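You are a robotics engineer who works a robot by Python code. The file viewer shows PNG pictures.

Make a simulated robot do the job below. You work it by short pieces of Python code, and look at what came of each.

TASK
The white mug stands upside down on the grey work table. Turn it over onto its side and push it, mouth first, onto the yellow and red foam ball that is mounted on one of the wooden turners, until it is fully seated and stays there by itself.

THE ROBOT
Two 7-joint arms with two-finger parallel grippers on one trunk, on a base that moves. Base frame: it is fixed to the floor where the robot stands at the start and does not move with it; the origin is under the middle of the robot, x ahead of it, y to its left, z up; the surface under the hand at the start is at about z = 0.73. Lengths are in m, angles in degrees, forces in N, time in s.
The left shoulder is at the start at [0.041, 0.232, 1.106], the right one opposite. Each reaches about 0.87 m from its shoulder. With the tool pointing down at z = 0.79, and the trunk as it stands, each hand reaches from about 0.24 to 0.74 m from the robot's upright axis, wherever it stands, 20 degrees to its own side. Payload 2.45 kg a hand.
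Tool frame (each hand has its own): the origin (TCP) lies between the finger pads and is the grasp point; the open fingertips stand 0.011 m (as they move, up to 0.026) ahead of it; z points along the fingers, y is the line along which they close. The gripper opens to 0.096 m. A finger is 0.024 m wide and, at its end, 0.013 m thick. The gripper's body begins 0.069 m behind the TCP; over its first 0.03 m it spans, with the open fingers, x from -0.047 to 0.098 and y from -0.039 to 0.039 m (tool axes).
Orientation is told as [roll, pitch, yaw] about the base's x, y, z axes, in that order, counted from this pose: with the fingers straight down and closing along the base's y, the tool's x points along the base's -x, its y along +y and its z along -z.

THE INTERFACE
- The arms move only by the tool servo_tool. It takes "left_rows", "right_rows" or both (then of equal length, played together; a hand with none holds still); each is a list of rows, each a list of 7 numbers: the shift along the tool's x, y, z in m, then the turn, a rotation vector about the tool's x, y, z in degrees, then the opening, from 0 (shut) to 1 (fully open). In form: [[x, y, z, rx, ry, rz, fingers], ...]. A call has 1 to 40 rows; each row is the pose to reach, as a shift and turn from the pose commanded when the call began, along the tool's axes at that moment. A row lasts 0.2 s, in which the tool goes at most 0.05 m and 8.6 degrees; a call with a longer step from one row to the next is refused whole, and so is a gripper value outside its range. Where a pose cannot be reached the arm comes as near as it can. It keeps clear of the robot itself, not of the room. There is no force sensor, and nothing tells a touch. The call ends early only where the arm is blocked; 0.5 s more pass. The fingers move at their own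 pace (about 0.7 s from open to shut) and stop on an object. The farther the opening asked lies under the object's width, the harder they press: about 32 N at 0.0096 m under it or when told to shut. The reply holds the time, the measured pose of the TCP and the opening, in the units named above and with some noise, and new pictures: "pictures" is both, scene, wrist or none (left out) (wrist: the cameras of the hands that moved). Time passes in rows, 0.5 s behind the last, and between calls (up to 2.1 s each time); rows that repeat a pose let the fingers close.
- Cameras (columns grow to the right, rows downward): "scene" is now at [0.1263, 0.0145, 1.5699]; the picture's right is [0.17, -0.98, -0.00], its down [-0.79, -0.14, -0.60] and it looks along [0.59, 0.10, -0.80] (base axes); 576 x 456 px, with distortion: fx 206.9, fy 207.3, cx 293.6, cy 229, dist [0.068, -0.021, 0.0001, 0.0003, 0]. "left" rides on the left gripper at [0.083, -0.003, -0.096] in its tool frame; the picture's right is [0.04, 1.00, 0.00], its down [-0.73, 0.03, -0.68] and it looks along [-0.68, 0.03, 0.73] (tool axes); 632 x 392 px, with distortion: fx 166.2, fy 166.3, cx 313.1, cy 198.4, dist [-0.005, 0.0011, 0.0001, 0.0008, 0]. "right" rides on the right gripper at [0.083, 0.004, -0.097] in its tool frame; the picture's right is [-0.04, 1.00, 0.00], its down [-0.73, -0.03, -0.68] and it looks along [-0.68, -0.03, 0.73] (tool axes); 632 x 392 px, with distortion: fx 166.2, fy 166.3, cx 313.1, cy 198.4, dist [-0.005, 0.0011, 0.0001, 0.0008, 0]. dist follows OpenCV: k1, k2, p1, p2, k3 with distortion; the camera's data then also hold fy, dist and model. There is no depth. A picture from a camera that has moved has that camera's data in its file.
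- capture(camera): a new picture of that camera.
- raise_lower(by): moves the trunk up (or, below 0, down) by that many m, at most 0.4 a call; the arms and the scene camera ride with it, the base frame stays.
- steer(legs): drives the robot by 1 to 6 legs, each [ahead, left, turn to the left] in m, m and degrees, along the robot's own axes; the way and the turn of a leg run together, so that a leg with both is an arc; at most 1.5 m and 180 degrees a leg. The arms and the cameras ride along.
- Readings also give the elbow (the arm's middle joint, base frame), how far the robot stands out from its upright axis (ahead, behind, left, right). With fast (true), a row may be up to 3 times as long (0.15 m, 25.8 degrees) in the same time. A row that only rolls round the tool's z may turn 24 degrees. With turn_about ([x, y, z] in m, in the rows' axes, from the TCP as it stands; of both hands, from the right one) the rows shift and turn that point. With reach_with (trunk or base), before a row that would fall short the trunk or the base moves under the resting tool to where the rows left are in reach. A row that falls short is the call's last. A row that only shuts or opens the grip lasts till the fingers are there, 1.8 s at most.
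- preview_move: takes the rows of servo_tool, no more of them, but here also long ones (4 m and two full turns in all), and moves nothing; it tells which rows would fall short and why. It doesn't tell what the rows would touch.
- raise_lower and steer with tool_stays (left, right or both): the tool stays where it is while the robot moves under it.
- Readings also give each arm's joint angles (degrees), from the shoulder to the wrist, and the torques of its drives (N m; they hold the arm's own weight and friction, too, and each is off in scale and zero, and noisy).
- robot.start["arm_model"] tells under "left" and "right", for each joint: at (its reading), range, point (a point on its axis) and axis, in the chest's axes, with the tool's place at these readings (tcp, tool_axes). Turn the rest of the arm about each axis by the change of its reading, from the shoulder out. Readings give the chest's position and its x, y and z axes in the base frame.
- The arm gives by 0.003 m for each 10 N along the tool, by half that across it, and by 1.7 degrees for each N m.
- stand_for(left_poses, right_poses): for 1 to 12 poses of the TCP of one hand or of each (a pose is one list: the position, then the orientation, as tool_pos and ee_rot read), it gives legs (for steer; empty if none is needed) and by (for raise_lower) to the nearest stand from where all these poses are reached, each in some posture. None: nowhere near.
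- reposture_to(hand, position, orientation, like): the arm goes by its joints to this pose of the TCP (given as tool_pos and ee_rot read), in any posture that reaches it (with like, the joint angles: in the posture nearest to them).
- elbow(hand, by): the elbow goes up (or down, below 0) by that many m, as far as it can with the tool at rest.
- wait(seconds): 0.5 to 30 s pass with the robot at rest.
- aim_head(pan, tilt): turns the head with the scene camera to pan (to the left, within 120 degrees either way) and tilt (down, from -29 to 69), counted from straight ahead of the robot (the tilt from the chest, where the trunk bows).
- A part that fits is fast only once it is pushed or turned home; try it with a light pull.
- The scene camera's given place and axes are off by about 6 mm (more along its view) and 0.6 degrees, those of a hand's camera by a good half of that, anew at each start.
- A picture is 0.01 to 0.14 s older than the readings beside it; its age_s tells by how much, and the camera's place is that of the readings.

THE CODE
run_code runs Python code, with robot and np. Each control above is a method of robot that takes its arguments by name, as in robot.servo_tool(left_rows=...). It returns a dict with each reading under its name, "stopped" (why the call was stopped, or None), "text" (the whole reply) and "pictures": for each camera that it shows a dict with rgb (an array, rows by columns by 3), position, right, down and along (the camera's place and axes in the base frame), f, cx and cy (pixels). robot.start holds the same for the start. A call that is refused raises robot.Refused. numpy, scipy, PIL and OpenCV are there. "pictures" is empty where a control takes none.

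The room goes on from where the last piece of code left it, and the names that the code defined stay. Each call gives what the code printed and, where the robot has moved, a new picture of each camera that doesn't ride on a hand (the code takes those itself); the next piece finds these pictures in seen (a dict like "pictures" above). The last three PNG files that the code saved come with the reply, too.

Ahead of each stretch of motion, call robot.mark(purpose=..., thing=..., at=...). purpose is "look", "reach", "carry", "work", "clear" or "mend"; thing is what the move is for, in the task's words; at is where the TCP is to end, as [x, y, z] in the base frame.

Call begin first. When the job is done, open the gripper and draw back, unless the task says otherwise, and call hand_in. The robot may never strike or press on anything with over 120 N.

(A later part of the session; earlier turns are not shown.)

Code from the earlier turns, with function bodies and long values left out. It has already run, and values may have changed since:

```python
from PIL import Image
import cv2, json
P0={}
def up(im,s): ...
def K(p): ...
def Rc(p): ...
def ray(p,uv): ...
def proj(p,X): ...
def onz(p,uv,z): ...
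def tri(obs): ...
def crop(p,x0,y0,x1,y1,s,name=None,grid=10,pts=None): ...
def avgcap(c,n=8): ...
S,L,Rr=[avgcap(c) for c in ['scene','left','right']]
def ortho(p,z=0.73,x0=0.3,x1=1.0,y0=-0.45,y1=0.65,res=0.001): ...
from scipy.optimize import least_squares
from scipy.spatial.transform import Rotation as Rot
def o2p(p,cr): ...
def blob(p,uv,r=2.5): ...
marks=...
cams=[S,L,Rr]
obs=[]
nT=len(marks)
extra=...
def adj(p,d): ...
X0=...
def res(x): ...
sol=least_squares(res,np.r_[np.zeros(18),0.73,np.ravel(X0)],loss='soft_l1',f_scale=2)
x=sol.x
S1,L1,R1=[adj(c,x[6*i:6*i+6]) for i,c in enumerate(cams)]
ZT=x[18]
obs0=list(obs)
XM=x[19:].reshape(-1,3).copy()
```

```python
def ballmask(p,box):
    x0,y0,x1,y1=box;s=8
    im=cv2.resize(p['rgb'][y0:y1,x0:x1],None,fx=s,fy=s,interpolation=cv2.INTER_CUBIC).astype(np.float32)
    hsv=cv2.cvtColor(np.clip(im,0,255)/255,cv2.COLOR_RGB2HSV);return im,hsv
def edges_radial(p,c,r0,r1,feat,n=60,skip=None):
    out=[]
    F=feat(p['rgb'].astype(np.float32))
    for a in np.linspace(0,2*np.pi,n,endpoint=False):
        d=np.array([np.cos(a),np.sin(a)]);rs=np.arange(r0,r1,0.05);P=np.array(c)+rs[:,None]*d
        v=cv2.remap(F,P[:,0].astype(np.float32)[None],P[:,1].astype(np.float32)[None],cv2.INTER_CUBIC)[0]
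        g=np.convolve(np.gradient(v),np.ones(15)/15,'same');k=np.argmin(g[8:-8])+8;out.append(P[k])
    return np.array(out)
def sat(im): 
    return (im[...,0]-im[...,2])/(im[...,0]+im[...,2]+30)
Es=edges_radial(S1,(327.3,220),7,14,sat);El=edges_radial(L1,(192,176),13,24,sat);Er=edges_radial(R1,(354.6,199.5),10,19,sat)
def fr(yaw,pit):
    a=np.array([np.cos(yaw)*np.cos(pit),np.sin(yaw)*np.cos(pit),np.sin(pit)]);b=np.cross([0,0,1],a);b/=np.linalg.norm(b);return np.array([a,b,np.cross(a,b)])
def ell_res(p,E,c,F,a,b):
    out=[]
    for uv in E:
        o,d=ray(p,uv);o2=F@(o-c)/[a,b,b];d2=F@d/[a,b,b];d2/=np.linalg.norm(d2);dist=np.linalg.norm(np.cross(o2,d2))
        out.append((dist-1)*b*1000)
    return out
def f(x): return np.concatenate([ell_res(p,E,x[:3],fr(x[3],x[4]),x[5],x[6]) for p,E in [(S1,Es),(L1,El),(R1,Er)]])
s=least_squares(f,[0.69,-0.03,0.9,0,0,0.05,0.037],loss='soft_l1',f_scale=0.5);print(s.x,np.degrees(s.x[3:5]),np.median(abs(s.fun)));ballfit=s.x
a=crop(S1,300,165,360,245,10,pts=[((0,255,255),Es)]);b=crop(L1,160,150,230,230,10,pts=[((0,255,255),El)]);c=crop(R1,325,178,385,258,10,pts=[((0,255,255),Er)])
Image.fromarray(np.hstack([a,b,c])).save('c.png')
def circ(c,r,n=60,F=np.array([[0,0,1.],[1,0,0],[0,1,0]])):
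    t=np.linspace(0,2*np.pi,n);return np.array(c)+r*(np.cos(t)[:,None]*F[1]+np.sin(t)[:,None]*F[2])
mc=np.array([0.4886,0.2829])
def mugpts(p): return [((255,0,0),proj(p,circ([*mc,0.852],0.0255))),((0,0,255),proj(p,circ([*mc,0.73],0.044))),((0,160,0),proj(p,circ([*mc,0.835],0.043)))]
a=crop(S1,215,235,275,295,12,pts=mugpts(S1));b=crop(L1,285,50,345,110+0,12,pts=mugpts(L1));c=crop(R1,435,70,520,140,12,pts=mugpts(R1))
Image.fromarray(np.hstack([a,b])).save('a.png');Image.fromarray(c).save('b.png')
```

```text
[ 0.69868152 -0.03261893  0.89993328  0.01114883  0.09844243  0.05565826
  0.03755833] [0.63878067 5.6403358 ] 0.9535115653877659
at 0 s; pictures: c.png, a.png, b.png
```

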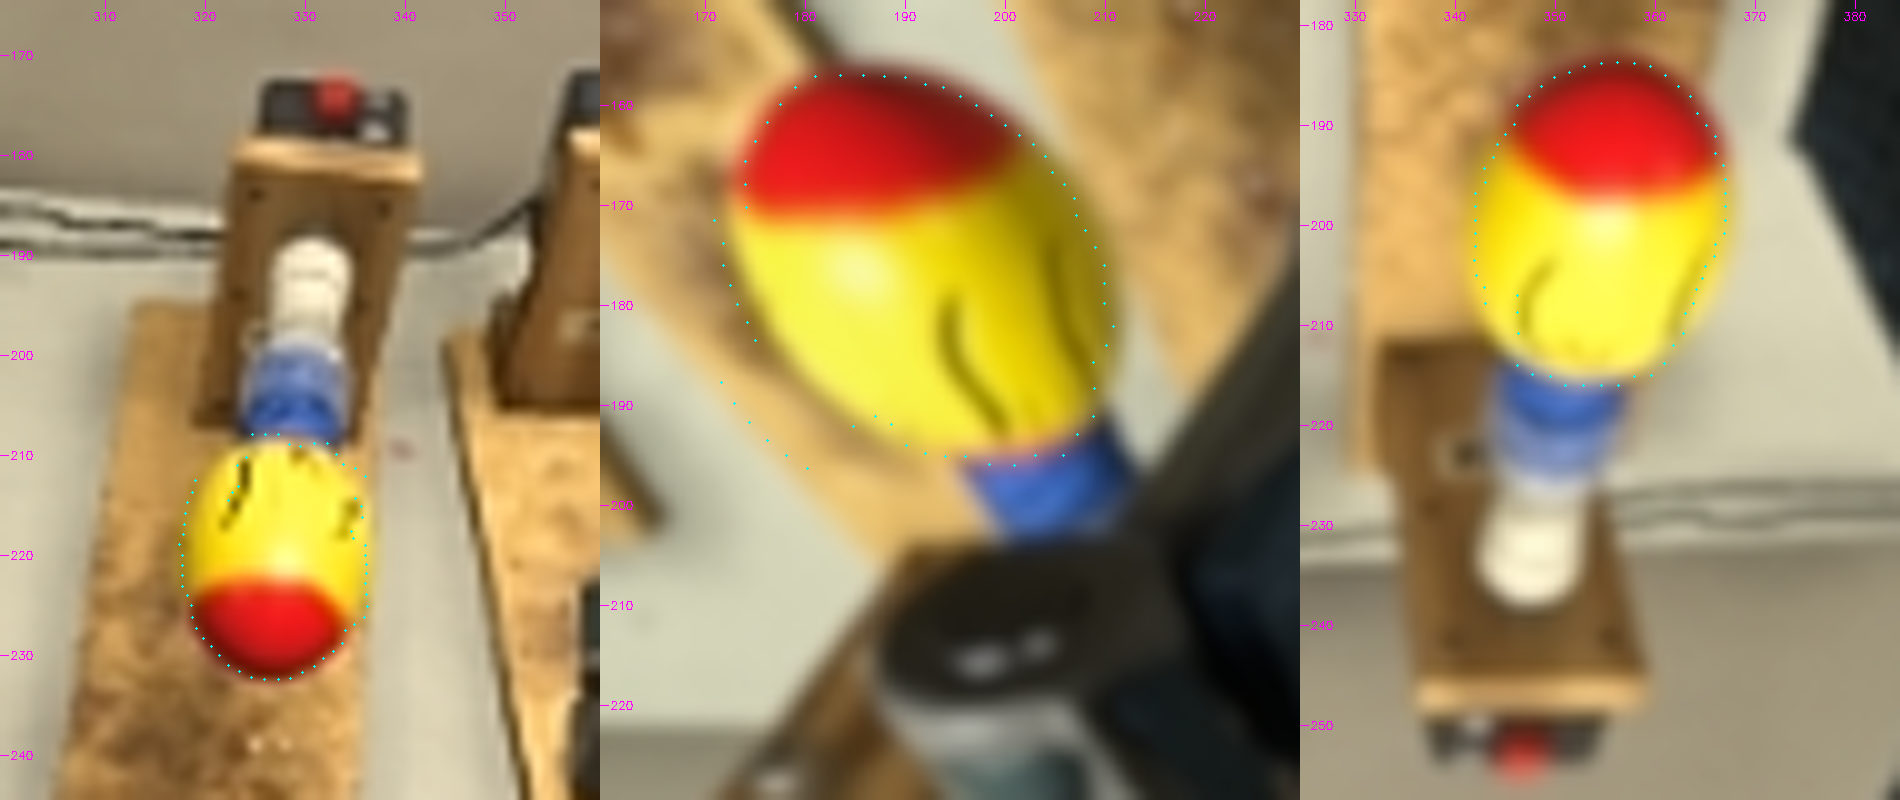

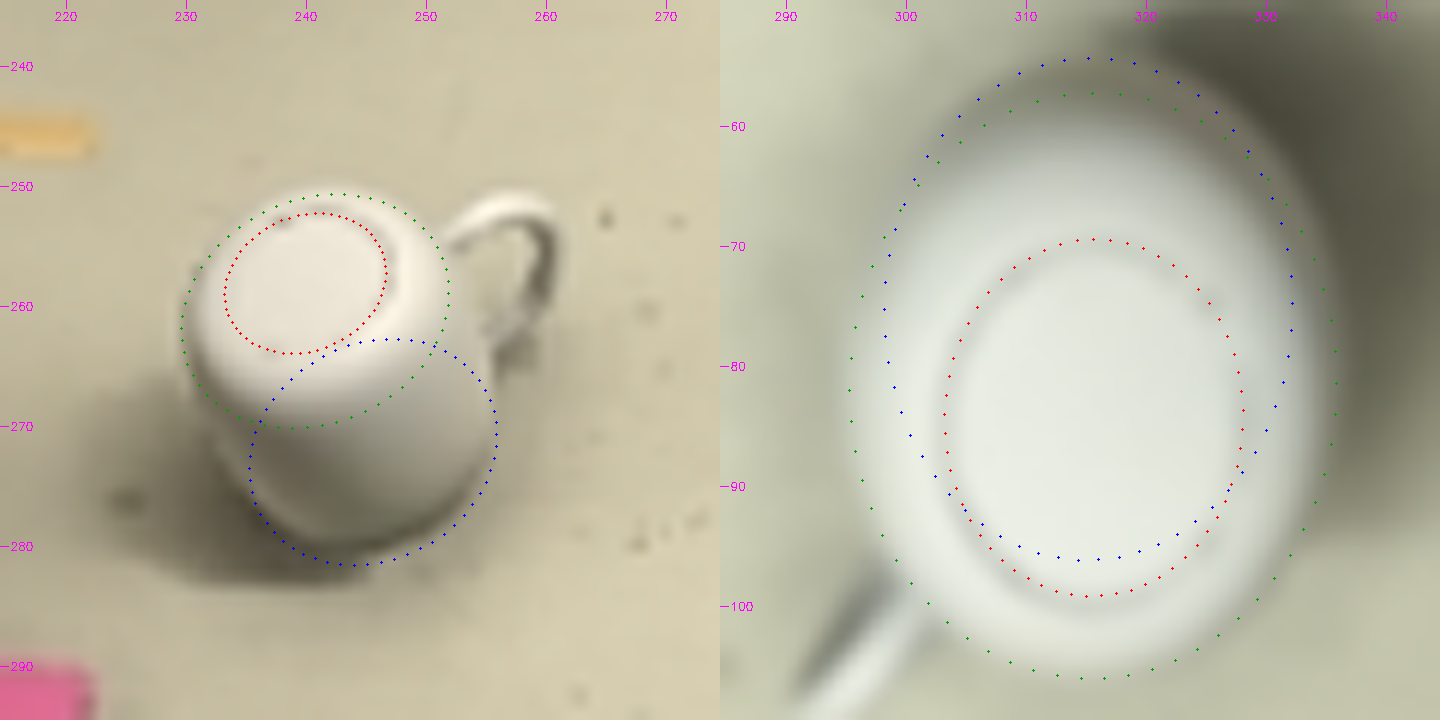

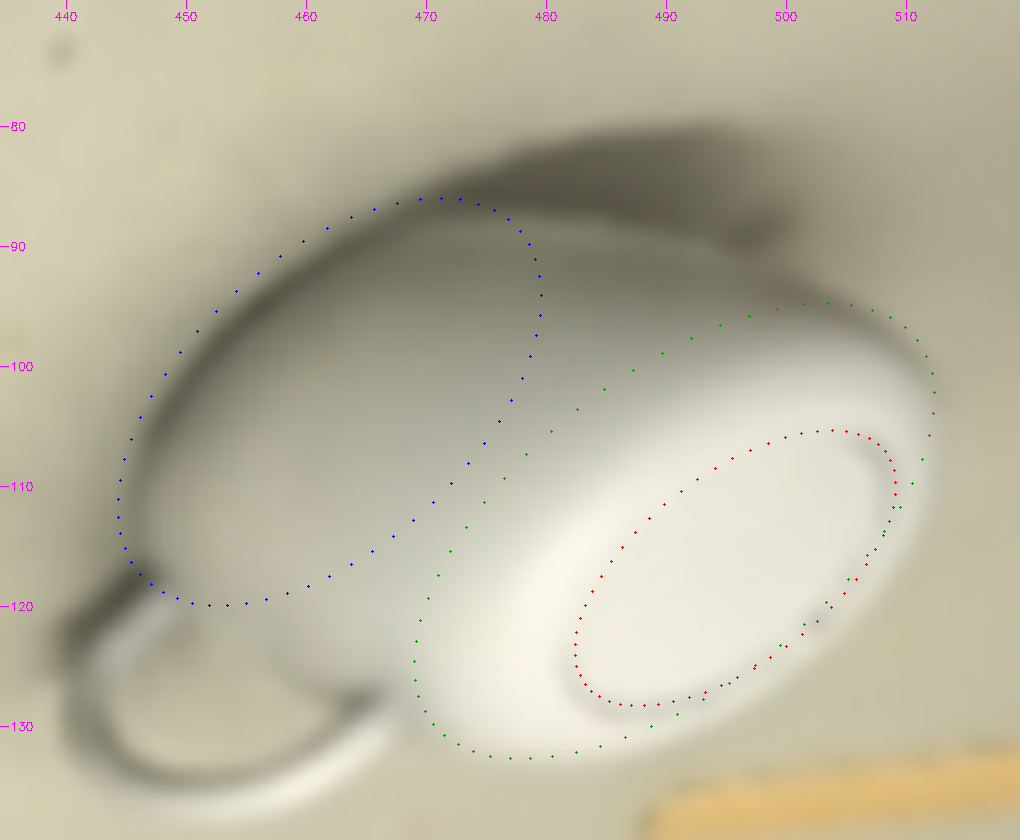

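```python
def c2p(pts,x0,y0,s): return np.array(pts,float)/s+[x0-.5,y0-.5]
MR=c2p([(470,212),(560,213),(640,225),(720,250),(800,283),(860,315),(910,360),(937,420),(932,490),(903,553),(840,633),(760,698),(680,742),(600,764),(520,767),(450,748),(140,520),(150,450),(178,390),(232,330),(300,278),(380,235),(280,675),(335,697)],435,70,12)
MS=c2p([(183,320),(195,270),(240,215),(290,192),(340,186),(400,202),(440,240),(494,370),(495,420),(484,470),(450,515),(400,543),(350,551),(300,540),(260,508),(222,445),(195,385)],215,235,12)
ML=c2p([(127,380),(135,290),(165,200),(230,115),(300,70),(380,56),(460,75),(540,140),(595,230),(618,330),(612,440),(580,545),(520,625),(450,668),(380,680),(300,668),(170,540),(138,460)],285,50,12)
from scipy.interpolate import PchipInterpolator
kn=np.array([0,0.025,0.05,0.075,0.095,0.108,0.117,0.122])
def mugres(p,E,c,rs,H):
    zz=np.linspace(0,0.122,123);r=PchipInterpolator(kn,rs)(zz);z=ZT+zz*H/0.122;out=[]
    for uv in E:
        o,d=ray(p,uv);Q=o+d*((z-o[2])/d[2])[:,None];out.append(np.min(np.linalg.norm(Q[:,:2]-c,axis=1)-r)*abs(d[2])**.5*1000)
    return out
def f(x):
    rs=x[3:];return np.r_[np.concatenate([mugres(p,E,x[:2],rs,x[2]) for p,E in [(S1,MS),(L1,ML),(R1,MR)]]),np.diff(rs[:5],2)*150,(rs[-1]-0.029)*1000,(x[2]-0.122)*500]
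s=least_squares(f,[*mc,0.122,.04,.044,.045,.044,.042,.04,.035,.029],diff_step=1e-3);print(s.x.round(4),s.fun.round(1));mugfit=s.x
# handle
print(tri([(R1,(446.5,134.5)),(S1,(260.3,254.5))]),onz(L1,(291.5,109),0.79))
for z in [0.78,0.8]: 
    h=onz(L1,(291.5,109),z)[:2]-s.x[:2];print(np.degrees(np.arctan2(h[1],h[0])),np.linalg.norm(h))
# turner
for n,a,b in [('topL',(323,179.5),(359,246.5)),('topR',(341.7,180.7),(336.5,247.5)),('shaft',(330.7,192),(347.5,233)),('blue',(328.8,204),(350.3,219))]:
    print(n,tri([(S1,a),(R1,b)]))
for n,a,b,c in [('FL',(303.5,259.3),(233,114),(373.5,141.5)),('FR',(334.5,262.3),(186,115.5),(332,145)),('BL',(313,195),(258,211.5),None),('BR',None,None,None)][:3]:
    print(n,tri([(p,u) for p,u in zip([S1,L1,R1],[a,b,c]) if u]))
print(onz(R1,(330.3,224.5),0.742),onz(R1,(332,145),0.742))
```

```text
[0.49   0.283  0.1214 0.0386 0.0471 0.0467 0.0463 0.0441 0.0421 0.0382
 0.029 ] [ 0.4  0.3  0.4 -0.1  0.1  1.   1.3  0.5 -0.5  1.1  1.5  1.   0.8  0.3
 -1.2 -0.8 -0.2 -0.2  0.   0.6 -0.3 -0.5 -0.6 -0.2  0.3  0.5  0.2  0.
  0.4  0.4 -0.  -0.7 -0.6 -1.  -0.4 -0.2  0.1  1.3  0.9  0.2  0.1 -0.8
 -1.2 -1.  -0.6  0.1  0.5  0.8  0.4  0.3 -0.3 -0.  -0.3  0.  -1.  -1.2
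 -0.1 -0.6 -1.5 -1.3 -0.  -0.3 -0.  -0.3]
(array([0.5438801 , 0.22330239, 0.80519681]), [array([-0.03, -0.54]), array([-0.  , -0.36])]) [0.55188261 0.22458745 0.79      ]
-42.69467135360245 0.08775548796287948
-44.06555311641213 0.08242543114137069
topL (array([0.91703056, 0.00697835, 0.92729917]), [array([ 0.04, -0.05]), array([ 0.03, -0.06])])
topR (array([ 0.9232995 , -0.07871792,  0.92611683]), [array([-0.1,  0.1]), array([-0.09,  0.13])])
shaft (array([ 0.8731496 , -0.03623751,  0.89562085]), [array([-0.03,  0.04]), array([-0.02,  0.05])])
blue (array([ 0.79789939, -0.03323016,  0.89144653]), [array([-0.1 ,  0.18]), array([-0.08,  0.25])])
FL (array([0.58732653, 0.04579964, 0.73742129]), [array([-0.49,  0.13]), array([-0.39,  0.48]), array([-0.31, -0.13])])
FR (array([ 0.59456077, -0.09169508,  0.73988582]), [array([-0.5 ,  0.29]), array([-0.35, -0.1 ]), array([-0.4 ,  0.56])])
BL (array([0.99272162, 0.04919249, 0.74968405]), [array([-0.01,  0.15]), array([0.  , 0.18])])
[ 1.01277819 -0.08538742  0.742     ] [ 0.59165944 -0.09064183  0.742     ]
at 0 s; pictures: none, as the robot has not moved
```

```python
R0=np.diag([-1.,1,-1])
def Rof(e): return Rot.from_euler('xyz',e,degrees=True).as_matrix()@R0
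def eof(R): return Rot.from_matrix(R@R0).as_euler('xyz',degrees=True)
st=robot.start
cmd={'p':np.array(st['left_tool_pos']),'R':Rof(st['left_ee_rot'])}
def rows_of(poses,base=None):
    b=base or cmd
    return [[*(b['R'].T@(p-b['p'])),*np.degrees(Rot.from_matrix(b['R'].T@R).as_rotvec()),g] for p,R,g in poses]
def slerp(Ra,Rb,t): return Ra@Rot.from_rotvec(t*Rot.from_matrix(Ra.T@Rb).as_rotvec()).as_matrix()
def ease(t): return 0.5*t+0.5*(3*t*t-2*t**3)
def line(p0,Ra,p1,Rb,n,g): return [(p0+(p1-p0)*ease(t),slerp(Ra,Rb,ease(t)),g) for t in np.arange(1,n+1)/n]
# finger geometry from the hand camera
pT=np.array(st['left_tool_pos']);RT=Rof(st['left_ee_rot'])
for uv,yy in [((373,172),.048),((365,194),.048),((383,234),.048),((398,216),.048),((247,167.5),-.048),((253,192),-.048),((234,231),-.048),((218,212),-.048)]:
    o,d=ray(L,uv);o=RT.T@(o-pT);d=RT.T@d;print(uv,(o+d*(yy-o[1])/d[1]).round(4))
AM=st['arm_model']['left']
def fk(q,chest=None):
    chest=chest or st
    T=np.eye(4);pts=[]
    for i in range(7):
        a=np.array(AM['axis'][i]);a/=np.linalg.norm(a);p=np.array(AM['point'][i]);R=Rot.from_rotvec(a*np.radians(q[i]-AM['at'][i])).as_matrix()
        pts.append(T[:3,:3]@p+T[:3,3]);M=np.eye(4);M[:3,:3]=R;M[:3,3]=p-R@p;T=T@M
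    C=np.array(chest['chest axes']).T;c=np.array(chest['chest position'])
    return C@(T[:3,:3]@AM['tcp']+T[:3,3])+c,C@T[:3,:3]@np.array(AM['tool_axes']).T,np.array([C@p+c for p in pts])
print(fk(st['left_joint angles'])[:2])
def ik(p,R,q0):
    lo,hi=np.array(AM['range']).T
    def f(q):
        a,b,_=fk(q);return np.r_[(a-p)*1000,Rot.from_matrix(b.T@R).as_rotvec()*300,(q-q0)*0.02]
    s=least_squares(f,np.clip(q0,lo+.01,hi-.01),bounds=(lo,hi));return s.x,np.linalg.norm(s.fun[:6])
pg=np.array([0.49,0.283,0.811]);Rg=Rof([0,0,-43])
def Rfin(roll,yaw=-2):
    # roll 0: camera on the left, fingers closing vertically
    R=np.array([[0,1,0],[0,0,1],[1,0,0.]]).T
    return Rot.from_euler('z',yaw,degrees=True).as_matrix()@R@Rot.from_euler('z',roll,degrees=True).as_matrix()
for roll in [0,180]:
    Rf=Rfin(roll)
    path=line(cmd['p'],cmd['R'],pg,Rg,8,1)+line(pg,Rg,pg+[0,0,.06],Rg,2,1)+line(pg+[0,0,.06],Rg,np.array([0.52,-0.027,0.897]),Rf,18,1)+line(np.array([0.52,-0.027,0.897]),Rf,np.array([0.68,-0.032,0.897]),Rf,4,1)
    q=np.array(st['left_joint angles'])
    for k,(p,R,g) in enumerate(path):
        q,e=ik(p,R,q)
        if k%3==1: print(k,p.round(3),q.round(0),round(e,1),fk(q)[2][3].round(2))
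    print(robot.preview_move(left_rows=rows_of(path))['text'])
```

```text
(373, 172) [0.0086 0.048  0.017 ]
(365, 194) [-0.0163  0.048   0.0184]
(383, 234) [-0.0107  0.048  -0.0296]
(398, 216) [ 0.0123  0.048  -0.0335]
(247, 167.5) [ 0.017  -0.048   0.0047]
(253, 192) [-0.005  -0.048   0.0037]
(234, 231) [-0.0015 -0.048  -0.0366]
(218, 212) [ 0.0205 -0.048  -0.0413]
(array([0.50617628, 0.27685705, 1.16434804]), array([[-9.99989785e-01, -1.74121253e-03,  2.84717664e-03],
       [-1.74988601e-03,  9.99999109e-01,  6.41032710e-04],
       [-2.84783307e-03,  6.47374616e-04, -9.99990980e-01]]))
1 [0.507 0.278 1.09 ] [ 115.   48.  -86.   91.  104. -108.   37.] 0.0 [0.28 0.47 1.19]
4 [0.497 0.281 0.932] [101.  55. -91. 102.  94. -92.  20.] 0.0 [0.26 0.5  1.13]
7 [0.49  0.283 0.811] [ 90.  55. -97. 102.  84. -79.   6.] 0.0 [0.26 0.5  1.08]
10 [0.491 0.273 0.872] [ 96.  55. -95. 107.  86. -85.   8.] 0.0 [0.26 0.5  1.1 ]
13 [0.495 0.229 0.876] [ 96.  51. -96. 116.  72. -83.  17.] 0.0 [0.28 0.48 1.11]
16 [0.501 0.171 0.88 ] [  96.   43. -100.  123.   51.  -86.   27.] 0.0 [0.31 0.44 1.1 ]
19 [0.507 0.107 0.886] [  95.   31. -107.  125.   30.  -95.   34.] 0.0 [0.35 0.38 1.09]
22 [0.513 0.045 0.891] [  94.   18. -115.  121.   12. -102.   35.] 0.0 [0.37 0.32 1.08]
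25 [ 0.518 -0.004  0.895] [  94.    9. -123.  114.   -1. -105.   35.] 0.0 [0.38 0.26 1.08]
28 [ 0.552 -0.028  0.897] [  94.    5. -126.  105.   -5. -101.   35.] 0.0 [0.38 0.24 1.08]
31 [ 0.68  -0.032  0.897] [  94.    2. -125.   80.   -4.  -77.   36.] 0.0 [0.38 0.22 1.08]
every row is in reach
1 [0.507 0.278 1.09 ] [ 115.   48.  -86.   91.  104. -108.   37.] 0.0 [0.28 0.47 1.19]
4 [0.497 0.281 0.932] [101.  55. -91. 102.  94. -92.  20.] 0.0 [0.26 0.5  1.13]
7 [0.49  0.283 0.811] [ 90.  55. -97. 102.  84. -79.   6.] 0.0 [0.26 0.5  1.08]
10 [0.491 0.273 0.872] [ 95.  56. -94. 105.  89. -83.   9.] 0.0 [0.25 0.5  1.1 ]
13 [0.495 0.229 0.876] [ 91.  60. -90. 111.  89. -68.  25.] 0.0 [0.24 0.51 1.09]
16 [0.501 0.171 0.88 ] [ 84.  62. -87. 120.  73. -48.  56.] 0.0 [0.23 0.52 1.07]
19 [0.507 0.107 0.886] [ 62.  55. -74. 128.  28. -46. 105.] 0.0 [0.23 0.5  0.99]
22 [0.513 0.045 0.891] [ 42.  37. -64. 127. -12. -59. 132.] 0.0 [0.22 0.42 0.88]
25 [ 0.518 -0.004  0.895] [ 34.  18. -63. 117. -41. -68. 148.] 0.0 [0.21 0.31 0.82]
28 [ 0.552 -0.028  0.897] [ 35.   9. -61. 105. -50. -68. 159.] 0.0 [0.22 0.26 0.81]
31 [ 0.68  -0.032  0.897] [ 47.   3. -57.  80. -46. -55. 166.] 0.0 [0.28 0.23 0.86]
every row is in reach
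at 0 s; pictures: scene
```

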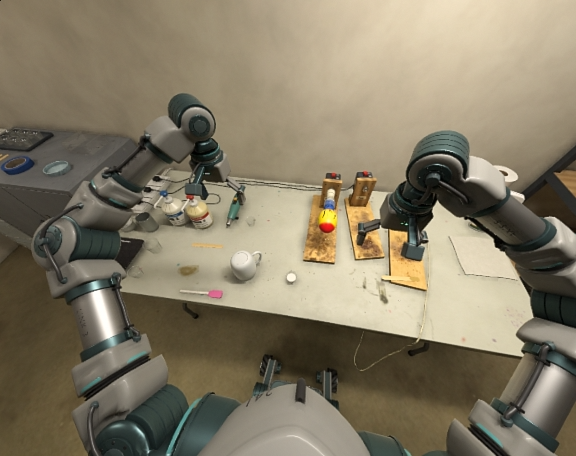

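```python
log=[]
def go(poses,pictures='both',**kw):
    r=robot.servo_tool(left_rows=[[float(v) for v in row] for row in rows_of(poses)],pictures=pictures,**kw)
    cmd['p'],cmd['R']=poses[-1][0].copy(),poses[-1][1].copy()
    p=np.array(r['left_tool_pos']);R=Rof(r['left_ee_rot'])
    print('stopped',r['stopped'],'pos',p,'err(tool,mm)',(cmd['R'].T@(p-cmd['p'])*1000).round(1),'rot err',np.degrees(Rot.from_matrix(cmd['R'].T@R).as_rotvec()).round(2),'grip',r['left_grip_width'])
    print(' q',r['left_joint angles'],'tq',r['left_joint torques'],'elbow',r['left_elbow'],'chest',r['chest position'],'clock',r['clock'])
    log.append(r);return r
robot.mark(purpose='reach',thing='white mug',at=[0.49,0.283,0.811])
r=go(line(cmd['p'],cmd['R'],np.array([0.49,0.283,0.882]),Rg,9,1))
Image.fromarray(crop(r['pictures']['left'],160,60,470,280,5,grid=20)).save('a.png')
Image.fromarray(up(r['pictures']['left']['rgb'],2)).save('b.png')
```

```text
stopped None pos [0.4891 0.2822 0.8833] err(tool,mm) [ 0.1 -1.2 -1.3] rot err [ 0.3 -0.1 -0.1] grip 0.0961
 q [100.7, 56.4, -98.3, 105.9, 91.5, -85.1, 6.3] tq [15.12, 0.87, 7.89, -0.86, -0.01, -0.12, -0.01] elbow [0.255, 0.5031, 1.1201] chest [0.0255, 0.0002, 1.1055] clock 3.0
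at 3 s; pictures: scene, a.png, b.png
```

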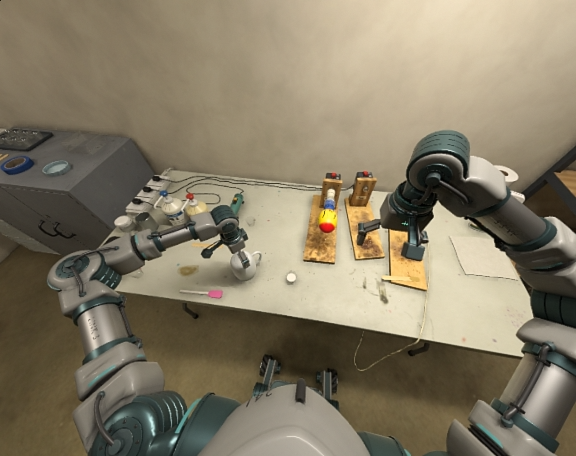

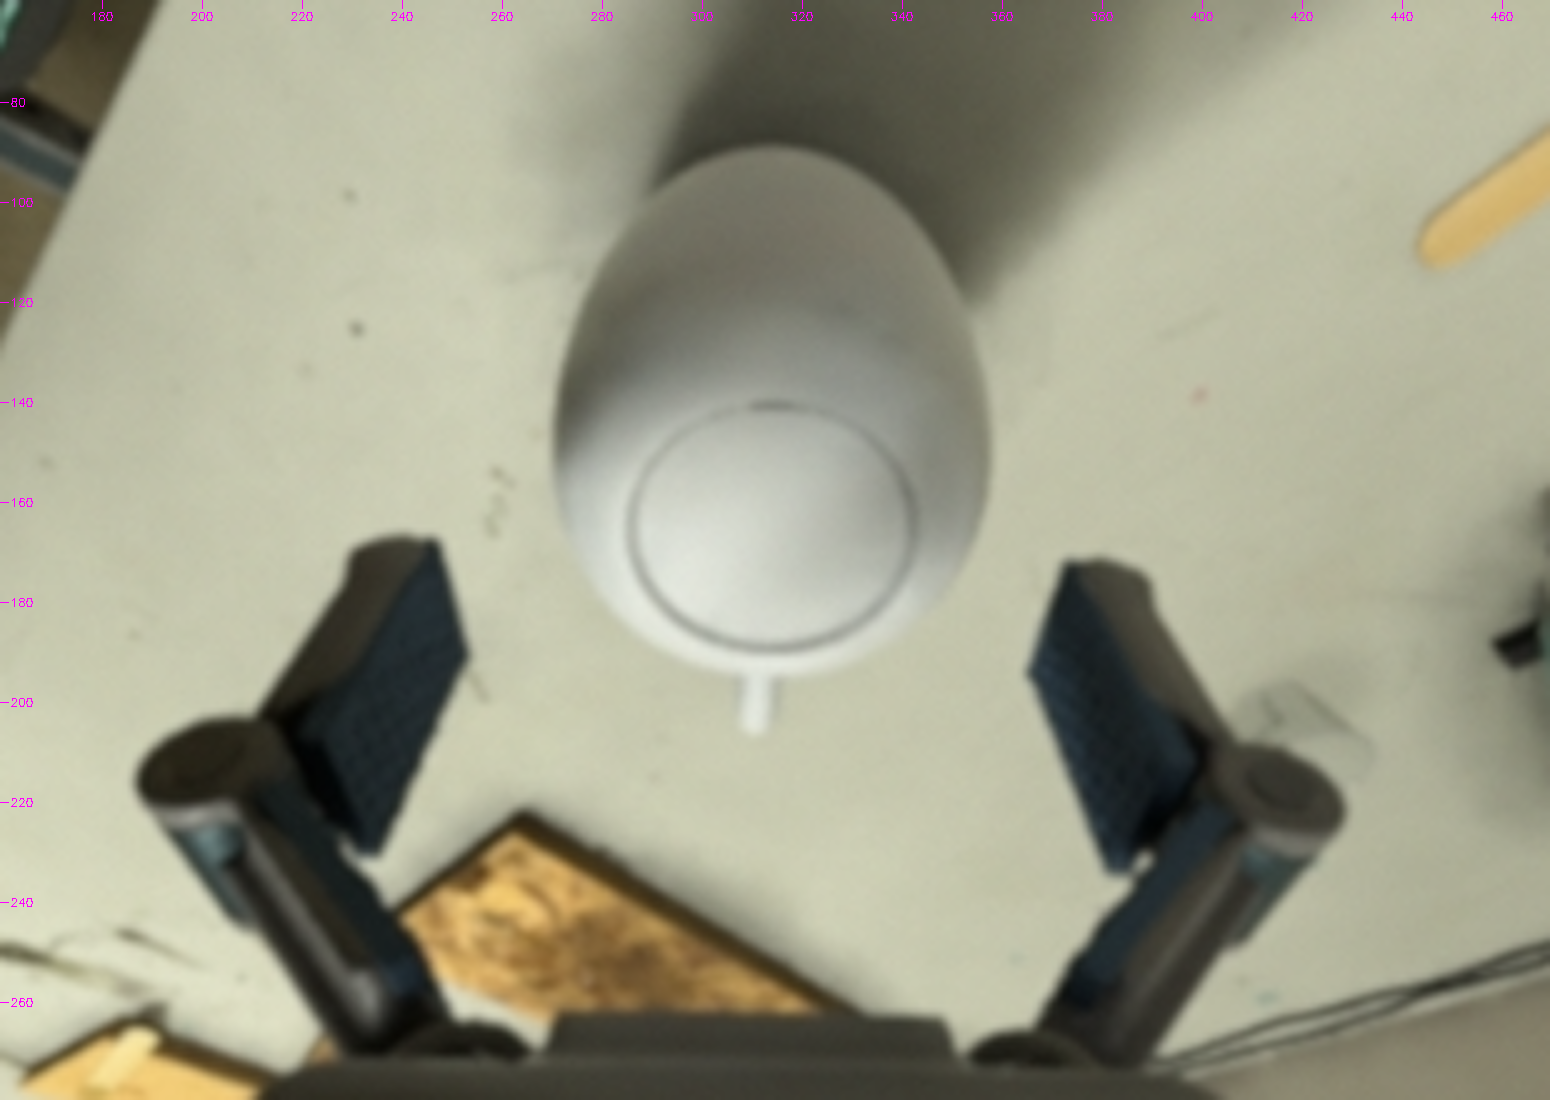

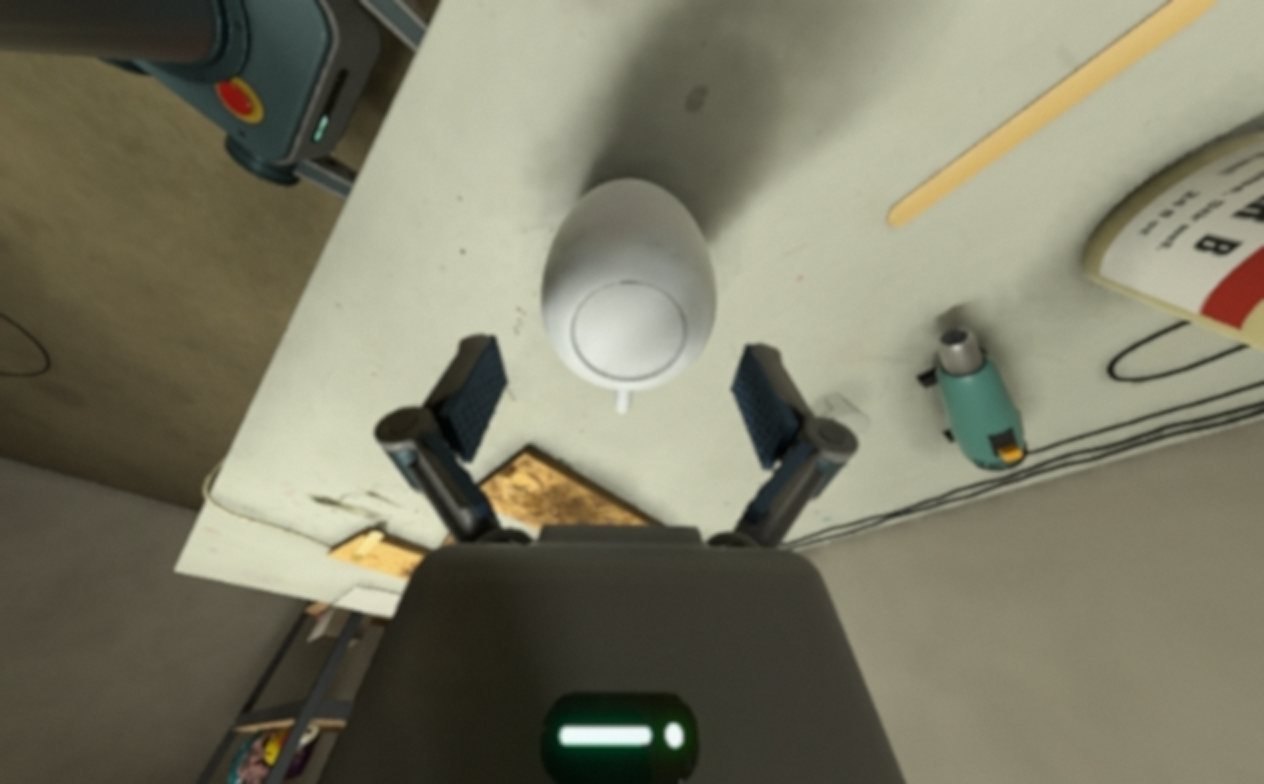

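```python
L2=r['pictures']['left'];rd2=r
Image.fromarray(ortho(L2)).save('a.png')
FP=c2p([(1068,562),(1028,672),(1110,875),(1197,760)],160,60,5);FM=c2p([(437,540),(469,655),(378,856),(300,735)],160,60,5)
def ringpts(p,c,r0,r1,n=40):
    g=p['rgb'].astype(np.float32).mean(2);out=[]
    for a in np.linspace(0,2*np.pi,n,endpoint=False):
        rs=np.arange(r0,r1,.1);P=np.array(c)+rs[:,None]*[np.cos(a),np.sin(a)]
        v=cv2.remap(g,P[:,0].astype(np.float32)[None],P[:,1].astype(np.float32)[None],cv2.INTER_CUBIC)[0]
        v=v-np.polyval(np.polyfit(rs,v,2),rs);k=np.argmin(np.convolve(v,np.ones(7)/7,'same')[5:-5])+5;out.append(P[k])
    return np.array(out)
RG2=ringpts(L2,(313.9,165),21.5,31.5);RG1=ringpts(L,(315.7,85),10,17.5)
ML2=c2p([(770,144),(700,158),(650,193),(600,268),(570,345),(553,440),(560,510),(600,595),(660,650),(720,672),(800,674),(880,648),(940,595),(980,525),(992,450),(980,350),(945,260),(890,190),(830,154)],160,60,5)
crop(L2,260,80,370,215,8,'b.png',pts=[((255,0,0),RG2),((0,0,255),ML2)])
for j in range(nT): print(j,proj(L2,XM[j]).round(1))
```

```text
0 [[ 722.2 -288. ]]
1 [[385.7 226.2]]
2 [[143.5 247.5]]
3 [[347.4  49.2]]
4 [[ 437.2 -145.1]]
5 [[231.6 220.6]]
6 [[165.4 195.3]]
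7 [[327.2 186.4]]
8 [[185.6 247.9]]
9 [[423.6 233.8]]
10 [[289.3 276.8]]
11 [[363.2 252.6]]
at 3 s; pictures: a.png, b.png
```

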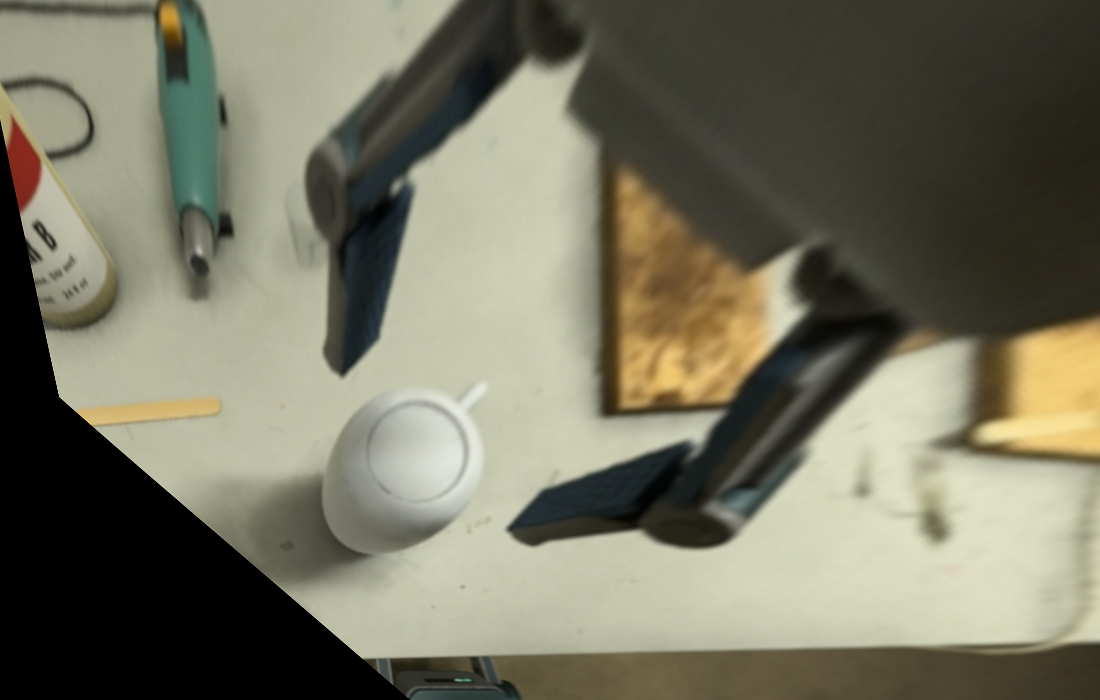

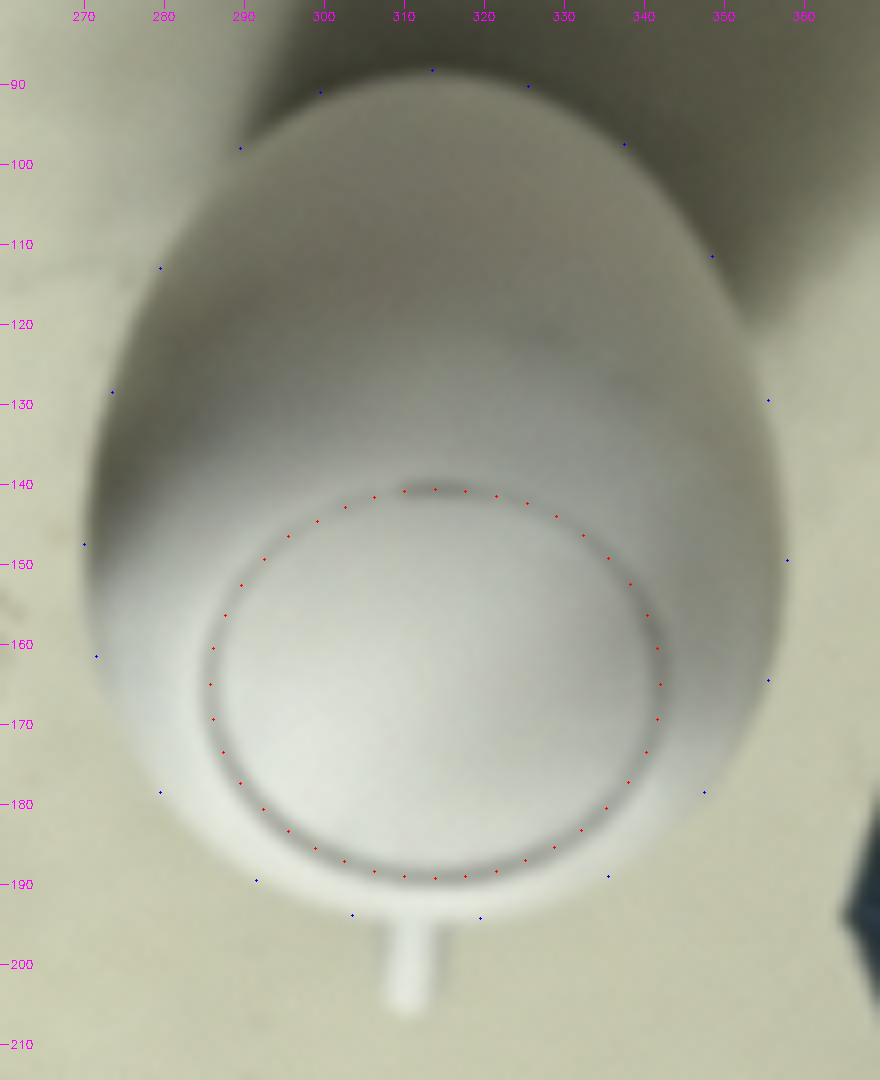

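```python
def adjc(p,d,e=None):
    # d: correction in the camera's own axes; e: per-picture correction
    q=dict(p);R=Rc(p)
    if e is not None: d=d+e
    q['position']=p['position']+R.T@d[:3];R=Rot.from_rotvec(d[3:]).as_matrix().T@R;q['right'],q['down'],q['along']=R;return q
def totool(p,rd,side='left'):
    pT=np.array(rd[side+'_tool_pos']);RT=Rof(rd[side+'_ee_rot']);q=dict(p);q['position']=RT.T@(p['position']-pT)
    for k in ['right','down','along']: q[k]=RT.T@p[k]
    return q
Lt=totool(L2,rd2);print(Lt['position'],Rc(Lt),totool(L,st)['position'],Rc(totool(L,st)))
# marks
names={}
OB=[(['S','L','R'][i],j,u) for i,j,u in obs0 if j not in (6,10,12)]
OB+=[('L2',3,blob(L2,(348,49),3)),('L2',8,blob(L2,o2p(L2,(864,487)),2))]
OB+=[('L',20,blob(L,(274.5,33.7),2)),('R',20,blob(Rr,(439.5,73.7),2)),('L2',20,blob(L2,(230.8,125.2),2)),('S',20,blob(S,(267.7,279.8),1.5))]
OB+=[('L2',21,blob(L2,(399.3,138.5),2)),('L',21,blob(L,(341.5,121),2))]
OB+=[('L2',22,blob(L2,(412.8,259),2)),('L',22,blob(L,(303,212),2)),('S',22,blob(S,(278.5,191),1.5))]
OB+=[('S',30,np.array((303.5,259.3))),('L',30,np.array((233,114))),('R',30,np.array((373.5,141.5)))]
onT=set(range(12))|{20,21,22}
for o in OB[-14:]: print(o)
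def BA(pics,OB,extra_fn=None,ex0=[],verbose=True):
    ids=sorted(set(j for n,j,u in OB));ids=[j for j in ids if sum(jj==j for n,jj,u in OB)>1];ob=[o for o in OB if o[1] in ids]
    X0=[tri([(pics[n],u) for n,jj,u in ob if jj==j])[0] for j in ids];ns=list(pics)
    def unpack(x):
        cd=dict(S=x[:6],L=x[6:12],R=x[12:18]);pe=x[19:19+6*len(ns)].reshape(-1,6);k=19+6*len(ns)
        cs={n:adjc(pics[n],cd[n[0]],pe[i]) for i,n in enumerate(ns)}
        return cd,pe,cs,x[18],dict(zip(ids,x[k:k+3*len(ids)].reshape(-1,3))),x[k+3*len(ids):]
    def f(x):
        cd,pe,cs,zt,X,ex=unpack(x);r=[]
        for n,j,u in ob: r+=list((proj(cs[n],X[j])[0]-u)/(0.25 if j in onT else 0.4))
        r+=[(X[j][2]-zt)/0.0002 for j in ids if j in onT]
        for n,s in zip('SLR',[1,.55,.55]): r+=list(cd[n][:3]/(0.004*s*np.array([1,1,1.5])))+list(cd[n][3:]/np.radians(0.4*s))
        r+=list((pe[:,:3]/0.0005).ravel())+list((pe[:,3:]/np.radians(0.08)).ravel());r.append((zt-.73)/.004)
        lt=adjc(Lt,cd['L'])
        for k,(a,b) in enumerate(zip(FP,FM)):
            Q=[]
            for uv,yy in ((a,.048),(b,-.048)):
                o,d=ray(lt,uv);Q.append(o+d*(yy-o[1])/d[1])
            r+=list((Q[0]-Q[1])[[0,2]]/0.0012)
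        if extra_fn: r+=list(extra_fn(cs,zt,ex))
        return np.array(r)
    x0=np.r_[np.zeros(18),.73,np.zeros(6*len(ns)),np.ravel(X0),ex0]
    s=least_squares(f,x0,loss='soft_l1',f_scale=2,x_scale=1e-3,max_nfev=25)
    cd,pe,cs,zt,X,ex=unpack(s.x)
    if verbose:
        print('cost',s.cost,'zt',zt,{k:(v*[1e3,1e3,1e3,57.3,57.3,57.3]).round(2) for k,v in cd.items()})
        print([(n,j,s.fun[2*i:2*i+2].round(1)) for i,(n,j,u) in enumerate(ob) if abs(s.fun[2*i:2*i+2]).max()>2.5])
    return cd,cs,zt,X,ex,s
def rays(p,E):
    n=cv2.undistortPoints(np.array(E,float)[:,None],K(p),np.array(p['dist']))[:,0];d=np.c_[n,np.ones(len(n))]@Rc(p);return np.array(p['position']),d/np.linalg.norm(d,axis=1)[:,None]
def mugx(cs,zt,ex):
    c=ex[:2];H=ex[2];rr=ex[3];rs=ex[4:];out=[]
    for n,E,sg in [('L',RG1,0.001),('L2',RG2,0.0004)]:
        o,d=rays(cs[n],E);Q=o+d*((zt+H-o[2])/d[:,2])[:,None];out+=list((np.linalg.norm(Q[:,:2]-c,axis=1)-rr)/sg)
    zz=np.linspace(0,0.122,123);r=PchipInterpolator(kn,rs)(zz);z=zt+zz*H/0.122
    for n,E,sg in [('S',MS,.0015),('L',ML,.001),('R',MR,.001),('L2',ML2,.0004)]:
        o,d=rays(cs[n],E);Q=o+d[:,None]*((z[None]-o[2])/d[:,2:3])[...,None];out+=list(np.min(np.linalg.norm(Q[...,:2]-c,axis=2)-r,1)/sg)
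    return out+list(np.diff(rs[:5],2)/.003)+[(rs[-1]-.029)/.002]
pics=dict(S=S,L=L,R=Rr,L2=L2)
cd,cs,zt,X,ex,s=BA(pics,OB,mugx,np.r_[mugfit[:3],.0255,mugfit[3:]])
print(ex.round(4));mugex=ex
pT=np.array(rd2['left_tool_pos']);RT=Rof(rd2['left_ee_rot'])
print('mug base in tool',RT.T@(np.r_[ex[:2],zt+ex[2]]-pT))
lt=adjc(Lt,cd['L'])
for a,b in zip(FP,FM):
    print([ (lambda o,d:(o+d*(yy-o[1])/d[1]).round(4))(*ray(lt,uv)) for uv,yy in ((a,.048),(b,-.048))])
```

```text
[ 0.08222483 -0.00336648 -0.09832738] [[ 0.0406475   0.99916837 -0.00321575]
 [-0.73486636  0.02771439 -0.67764545]
 [-0.67699278  0.02990774  0.73538174]] [ 0.08250598 -0.00335601 -0.0968    ] [[ 3.75616271e-02  9.99293916e-01  8.90342730e-04]
 [-7.34704977e-01  2.82201140e-02 -6.77799545e-01]
 [-6.77346087e-01  2.48051145e-02  7.35246207e-01]]
('L2', 3, array([351.0706501,  51.1158298]))
('L2', 8, array([186.03887274, 246.78398224]))
('L', 20, array([274.69806856,  34.1438076 ]))
('R', 20, array([439.61668541,  73.88130838]))
('L2', 20, array([230.89567632, 125.34863889]))
('S', 20, array([267.87931039, 279.68734237]))
('L2', 21, array([399.49583482, 138.65501361]))
('L', 21, array([341.45780013, 121.3776092 ]))
('L2', 22, array([414.04907965, 263.44351432]))
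('L', 22, array([303.51737712, 216.53297701]))
('S', 22, array([279.93628466, 186.63532323]))
('S', 30, array([303.5, 259.3]))
('L', 30, array([233, 114]))
('R', 30, array([373.5, 141.5]))
cost 215.62989667301255 zt 0.7327823245579406 {'S': array([ 1.36, -3.93, 11.39,  0.13,  0.17,  0.09]), 'L': array([ 1.76,  0.81, -2.83, -0.23,  0.14, -0.04]), 'R': array([ 0.92, -0.93, -0.04,  0.06,  0.05,  0.35])}
[('L', 3, array([1.8, 7.4])), ('S', 7, array([ 1.8, -2.5])), ('S', 20, array([-19.7,  50.9])), ('L2', 22, array([ 3.3, -0.1])), ('L', 22, array([-4.1, -0.2])), ('S', 22, array([0.9, 3.6]))]
[0.4898 0.2839 0.1211 0.0256 0.0383 0.0459 0.047  0.0463 0.0444 0.0417
 0.0377 0.0293]
mug base in tool [0.00072003 0.00188081 0.02940699]
[array([0.0136, 0.048 , 0.0064]), array([ 0.0137, -0.048 ,  0.0064])]
[array([-0.0097,  0.048 ,  0.0072]), array([-0.0094, -0.048 ,  0.007 ])]
[array([-0.0071,  0.048 , -0.0366]), array([-0.0067, -0.048 , -0.0364])]
[array([ 0.0191,  0.048 , -0.0399]), array([ 0.019 , -0.048 , -0.0396])]
at 3 s; pictures: none, as the robot has not moved
```

```python
for i in range(3):
    c=robot.capture(camera='left');p=c['pictures']['left'];print(p['position'],p['along'],p['right'],p['age_s'],list(c.keys()))
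print(L2['position'],L2['along'],L2['right'],L2['age_s']);print(c['text'])
L2b=p
print(ringpts(L2b,(313.9,165),21.5,31.5).mean(0),RG2.mean(0))
print(fk(rd2['left_joint angles'],rd2)[0],rd2['left_tool_pos'],fk(st['left_joint angles'],st)[0],st['left_tool_pos'])
print(rd2['text'])
```

```text
[0.4268 0.3362 0.9815] [ 0.5146 -0.4426 -0.7344] [ 0.6504  0.7596 -0.0021] 0.032 ['stopped', 'text', 'taken', 'pictures']
[0.4268 0.3362 0.9815] [ 0.5146 -0.4426 -0.7344] [ 0.6504  0.7596 -0.0021] 0.032 ['stopped', 'text', 'taken', 'pictures']
[0.4268 0.3362 0.9815] [ 0.5146 -0.4426 -0.7344] [ 0.6504  0.7596 -0.0021] 0.032 ['stopped', 'text', 'taken', 'pictures']
[0.4268 0.3362 0.9815] [ 0.5146 -0.4426 -0.7344] [ 0.6504  0.7596 -0.0021] 0.032
taken
[313.94987653 164.98015998] [313.93567254 164.98169178]
[0.48457513 0.28127536 0.88716482] [0.4891, 0.2822, 0.8833] [0.50617628 0.27685705 1.16434804] [0.5113, 0.2767, 1.1616]
clock: 3.0
left_tool_pos: [0.4891, 0.2822, 0.8833]
left_ee_rot: [-0.3, -0.1, -42.9]
left_grip_width: 0.0961
left_joint angles: [100.7, 56.4, -98.3, 105.9, 91.5, -85.1, 6.3]
left_joint torques: [15.12, 0.87, 7.89, -0.86, -0.01, -0.12, -0.01]
left_elbow: [0.255, 0.5031, 1.1201]
right_tool_pos: [0.4277, -0.1455, 1.1721]
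right_ee_rot: [-0.1, 0.1, 0.0]
right_grip_width: 0.0957
right_joint angles: [119.8, 34.9, -73.8, 98.0, -64.0, 115.3, -108.1]
right_joint torques: [14.68, -1.12, 4.02, -2.62, 0.06, 0.24, -0.05]
right_elbow: [0.3109, -0.4046, 1.236]
left joints allow a turn about the tool's z of: [170.0, -160.0]
trunk travel left (down, up): [-0.275, 0.292]
robot x, y, heading: [0.0009, 0.0017, -0.1]
stands out: [0.542, 0.305, 0.575, 0.478]
chest position: [0.0255, 0.0002, 1.1055]
chest axes: [[0.9946, -0.0001, -0.1039], [0.0, 1.0, -0.0009], [0.1039, 0.0009, 0.9946]]
head pan, tilt: [10.0, 52.9]
at 3 s; pictures: none, as the robot has not moved
```

```python
OB=[o for o in OB if not(o[1]==22 or (o[0]=='S' and o[1] in(20,7)) or o[1]==3)]
Lt0=totool(L,st);Lt2=totool(L2,rd2);Lt=dict(Lt0)
for k in ['position','right','down','along']: Lt[k]=(Lt0[k]+Lt2[k])/2
Lt['position']=np.array([0.0827,-0.0033,-0.0964])
cd,cs,zt,X,ex,s=BA(pics,OB,mugx,mugex)
print(ex.round(4));mugex=ex
lt=adjc(Lt,cd['L'])
def w2tool(c,Xw): return Rc(lt).T@(Rc(c)@(Xw-c['position']))+lt['position']
print('base',w2tool(cs['L2'],np.r_[ex[:2],zt+ex[2]]),'mid',w2tool(cs['L2'],np.r_[ex[:2],zt+.07]),'rim',w2tool(cs['L2'],np.r_[ex[:2],zt]))
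for a,b in zip(FP,FM):
    print([ (lambda o,d:(o+d*(yy-o[1])/d[1]).round(4))(*ray(lt,uv)) for uv,yy in ((a,.048),(b,-.048))])
print(cmd['R'].T@(np.r_[ex[:2],zt+ex[2]]-cmd['p']))
```

```text
cost 60.33271495893548 zt 0.732006269823801 {'S': array([ 2.19, -3.08,  9.78,  0.03,  0.1 ,  0.02]), 'L': array([ 2.31, -0.82, -3.64, -0.09,  0.06, -0.05]), 'R': array([ 0.71, -1.76, -1.76,  0.17,  0.02,  0.27])}
[('L', 9, array([-0.8, -3.7]))]
[0.4869 0.2839 0.1214 0.0256 0.0386 0.0459 0.0471 0.0463 0.0443 0.0417
 0.0375 0.0292]
base [0.00340572 0.003094   0.03202956] mid [0.0035201  0.00334812 0.08344433] rim [0.00367582 0.00369409 0.1534433 ]
[array([0.016, 0.048, 0.009]), array([ 0.0162, -0.048 ,  0.0089])]
[array([-0.0074,  0.048 ,  0.0101]), array([-0.0068, -0.048 ,  0.0095])]
[array([-0.0046,  0.048 , -0.0339]), array([-0.0045, -0.048 , -0.0337])]
[array([ 0.0216,  0.048 , -0.0374]), array([ 0.0212, -0.048 , -0.037 ])]
[ 0.00293449 -0.00146248  0.02857821]
at 3 s; pictures: none, as the robot has not moved
```

```python
p0=cmd['p'].copy();Rg=cmd['R'].copy()
poses=[(p0+Rg@np.array(d),Rg,1) for d in [(-.0006,.002,.008),(-.001,.0031,.022),(-.001,.0031,.038),(-.001,.0031,.052),(-.001,.0031,.064),(-.001,.0031,.072)]]
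r=go(poses);L3=r['pictures']['left'];rd3=r
Image.fromarray(crop(L3,160,60,470,280,5,grid=20)).save('a.png')
```

```text
stopped None pos [0.4912 0.2843 0.8122] err(tool,mm) [ 1.  -1.3 -2.2] rot err [ 0.3 -0.  -0.1] grip 0.0961
 q [94.7, 54.9, -102.2, 103.4, 86.2, -77.3, 6.1] tq [15.21, 1.79, 7.65, -0.06, -0.1, 0.03, 0.02] elbow [0.2617, 0.4953, 1.096] chest [0.0268, 0.0018, 1.104] clock 4.6
at 5 s; pictures: scene, a.png
```

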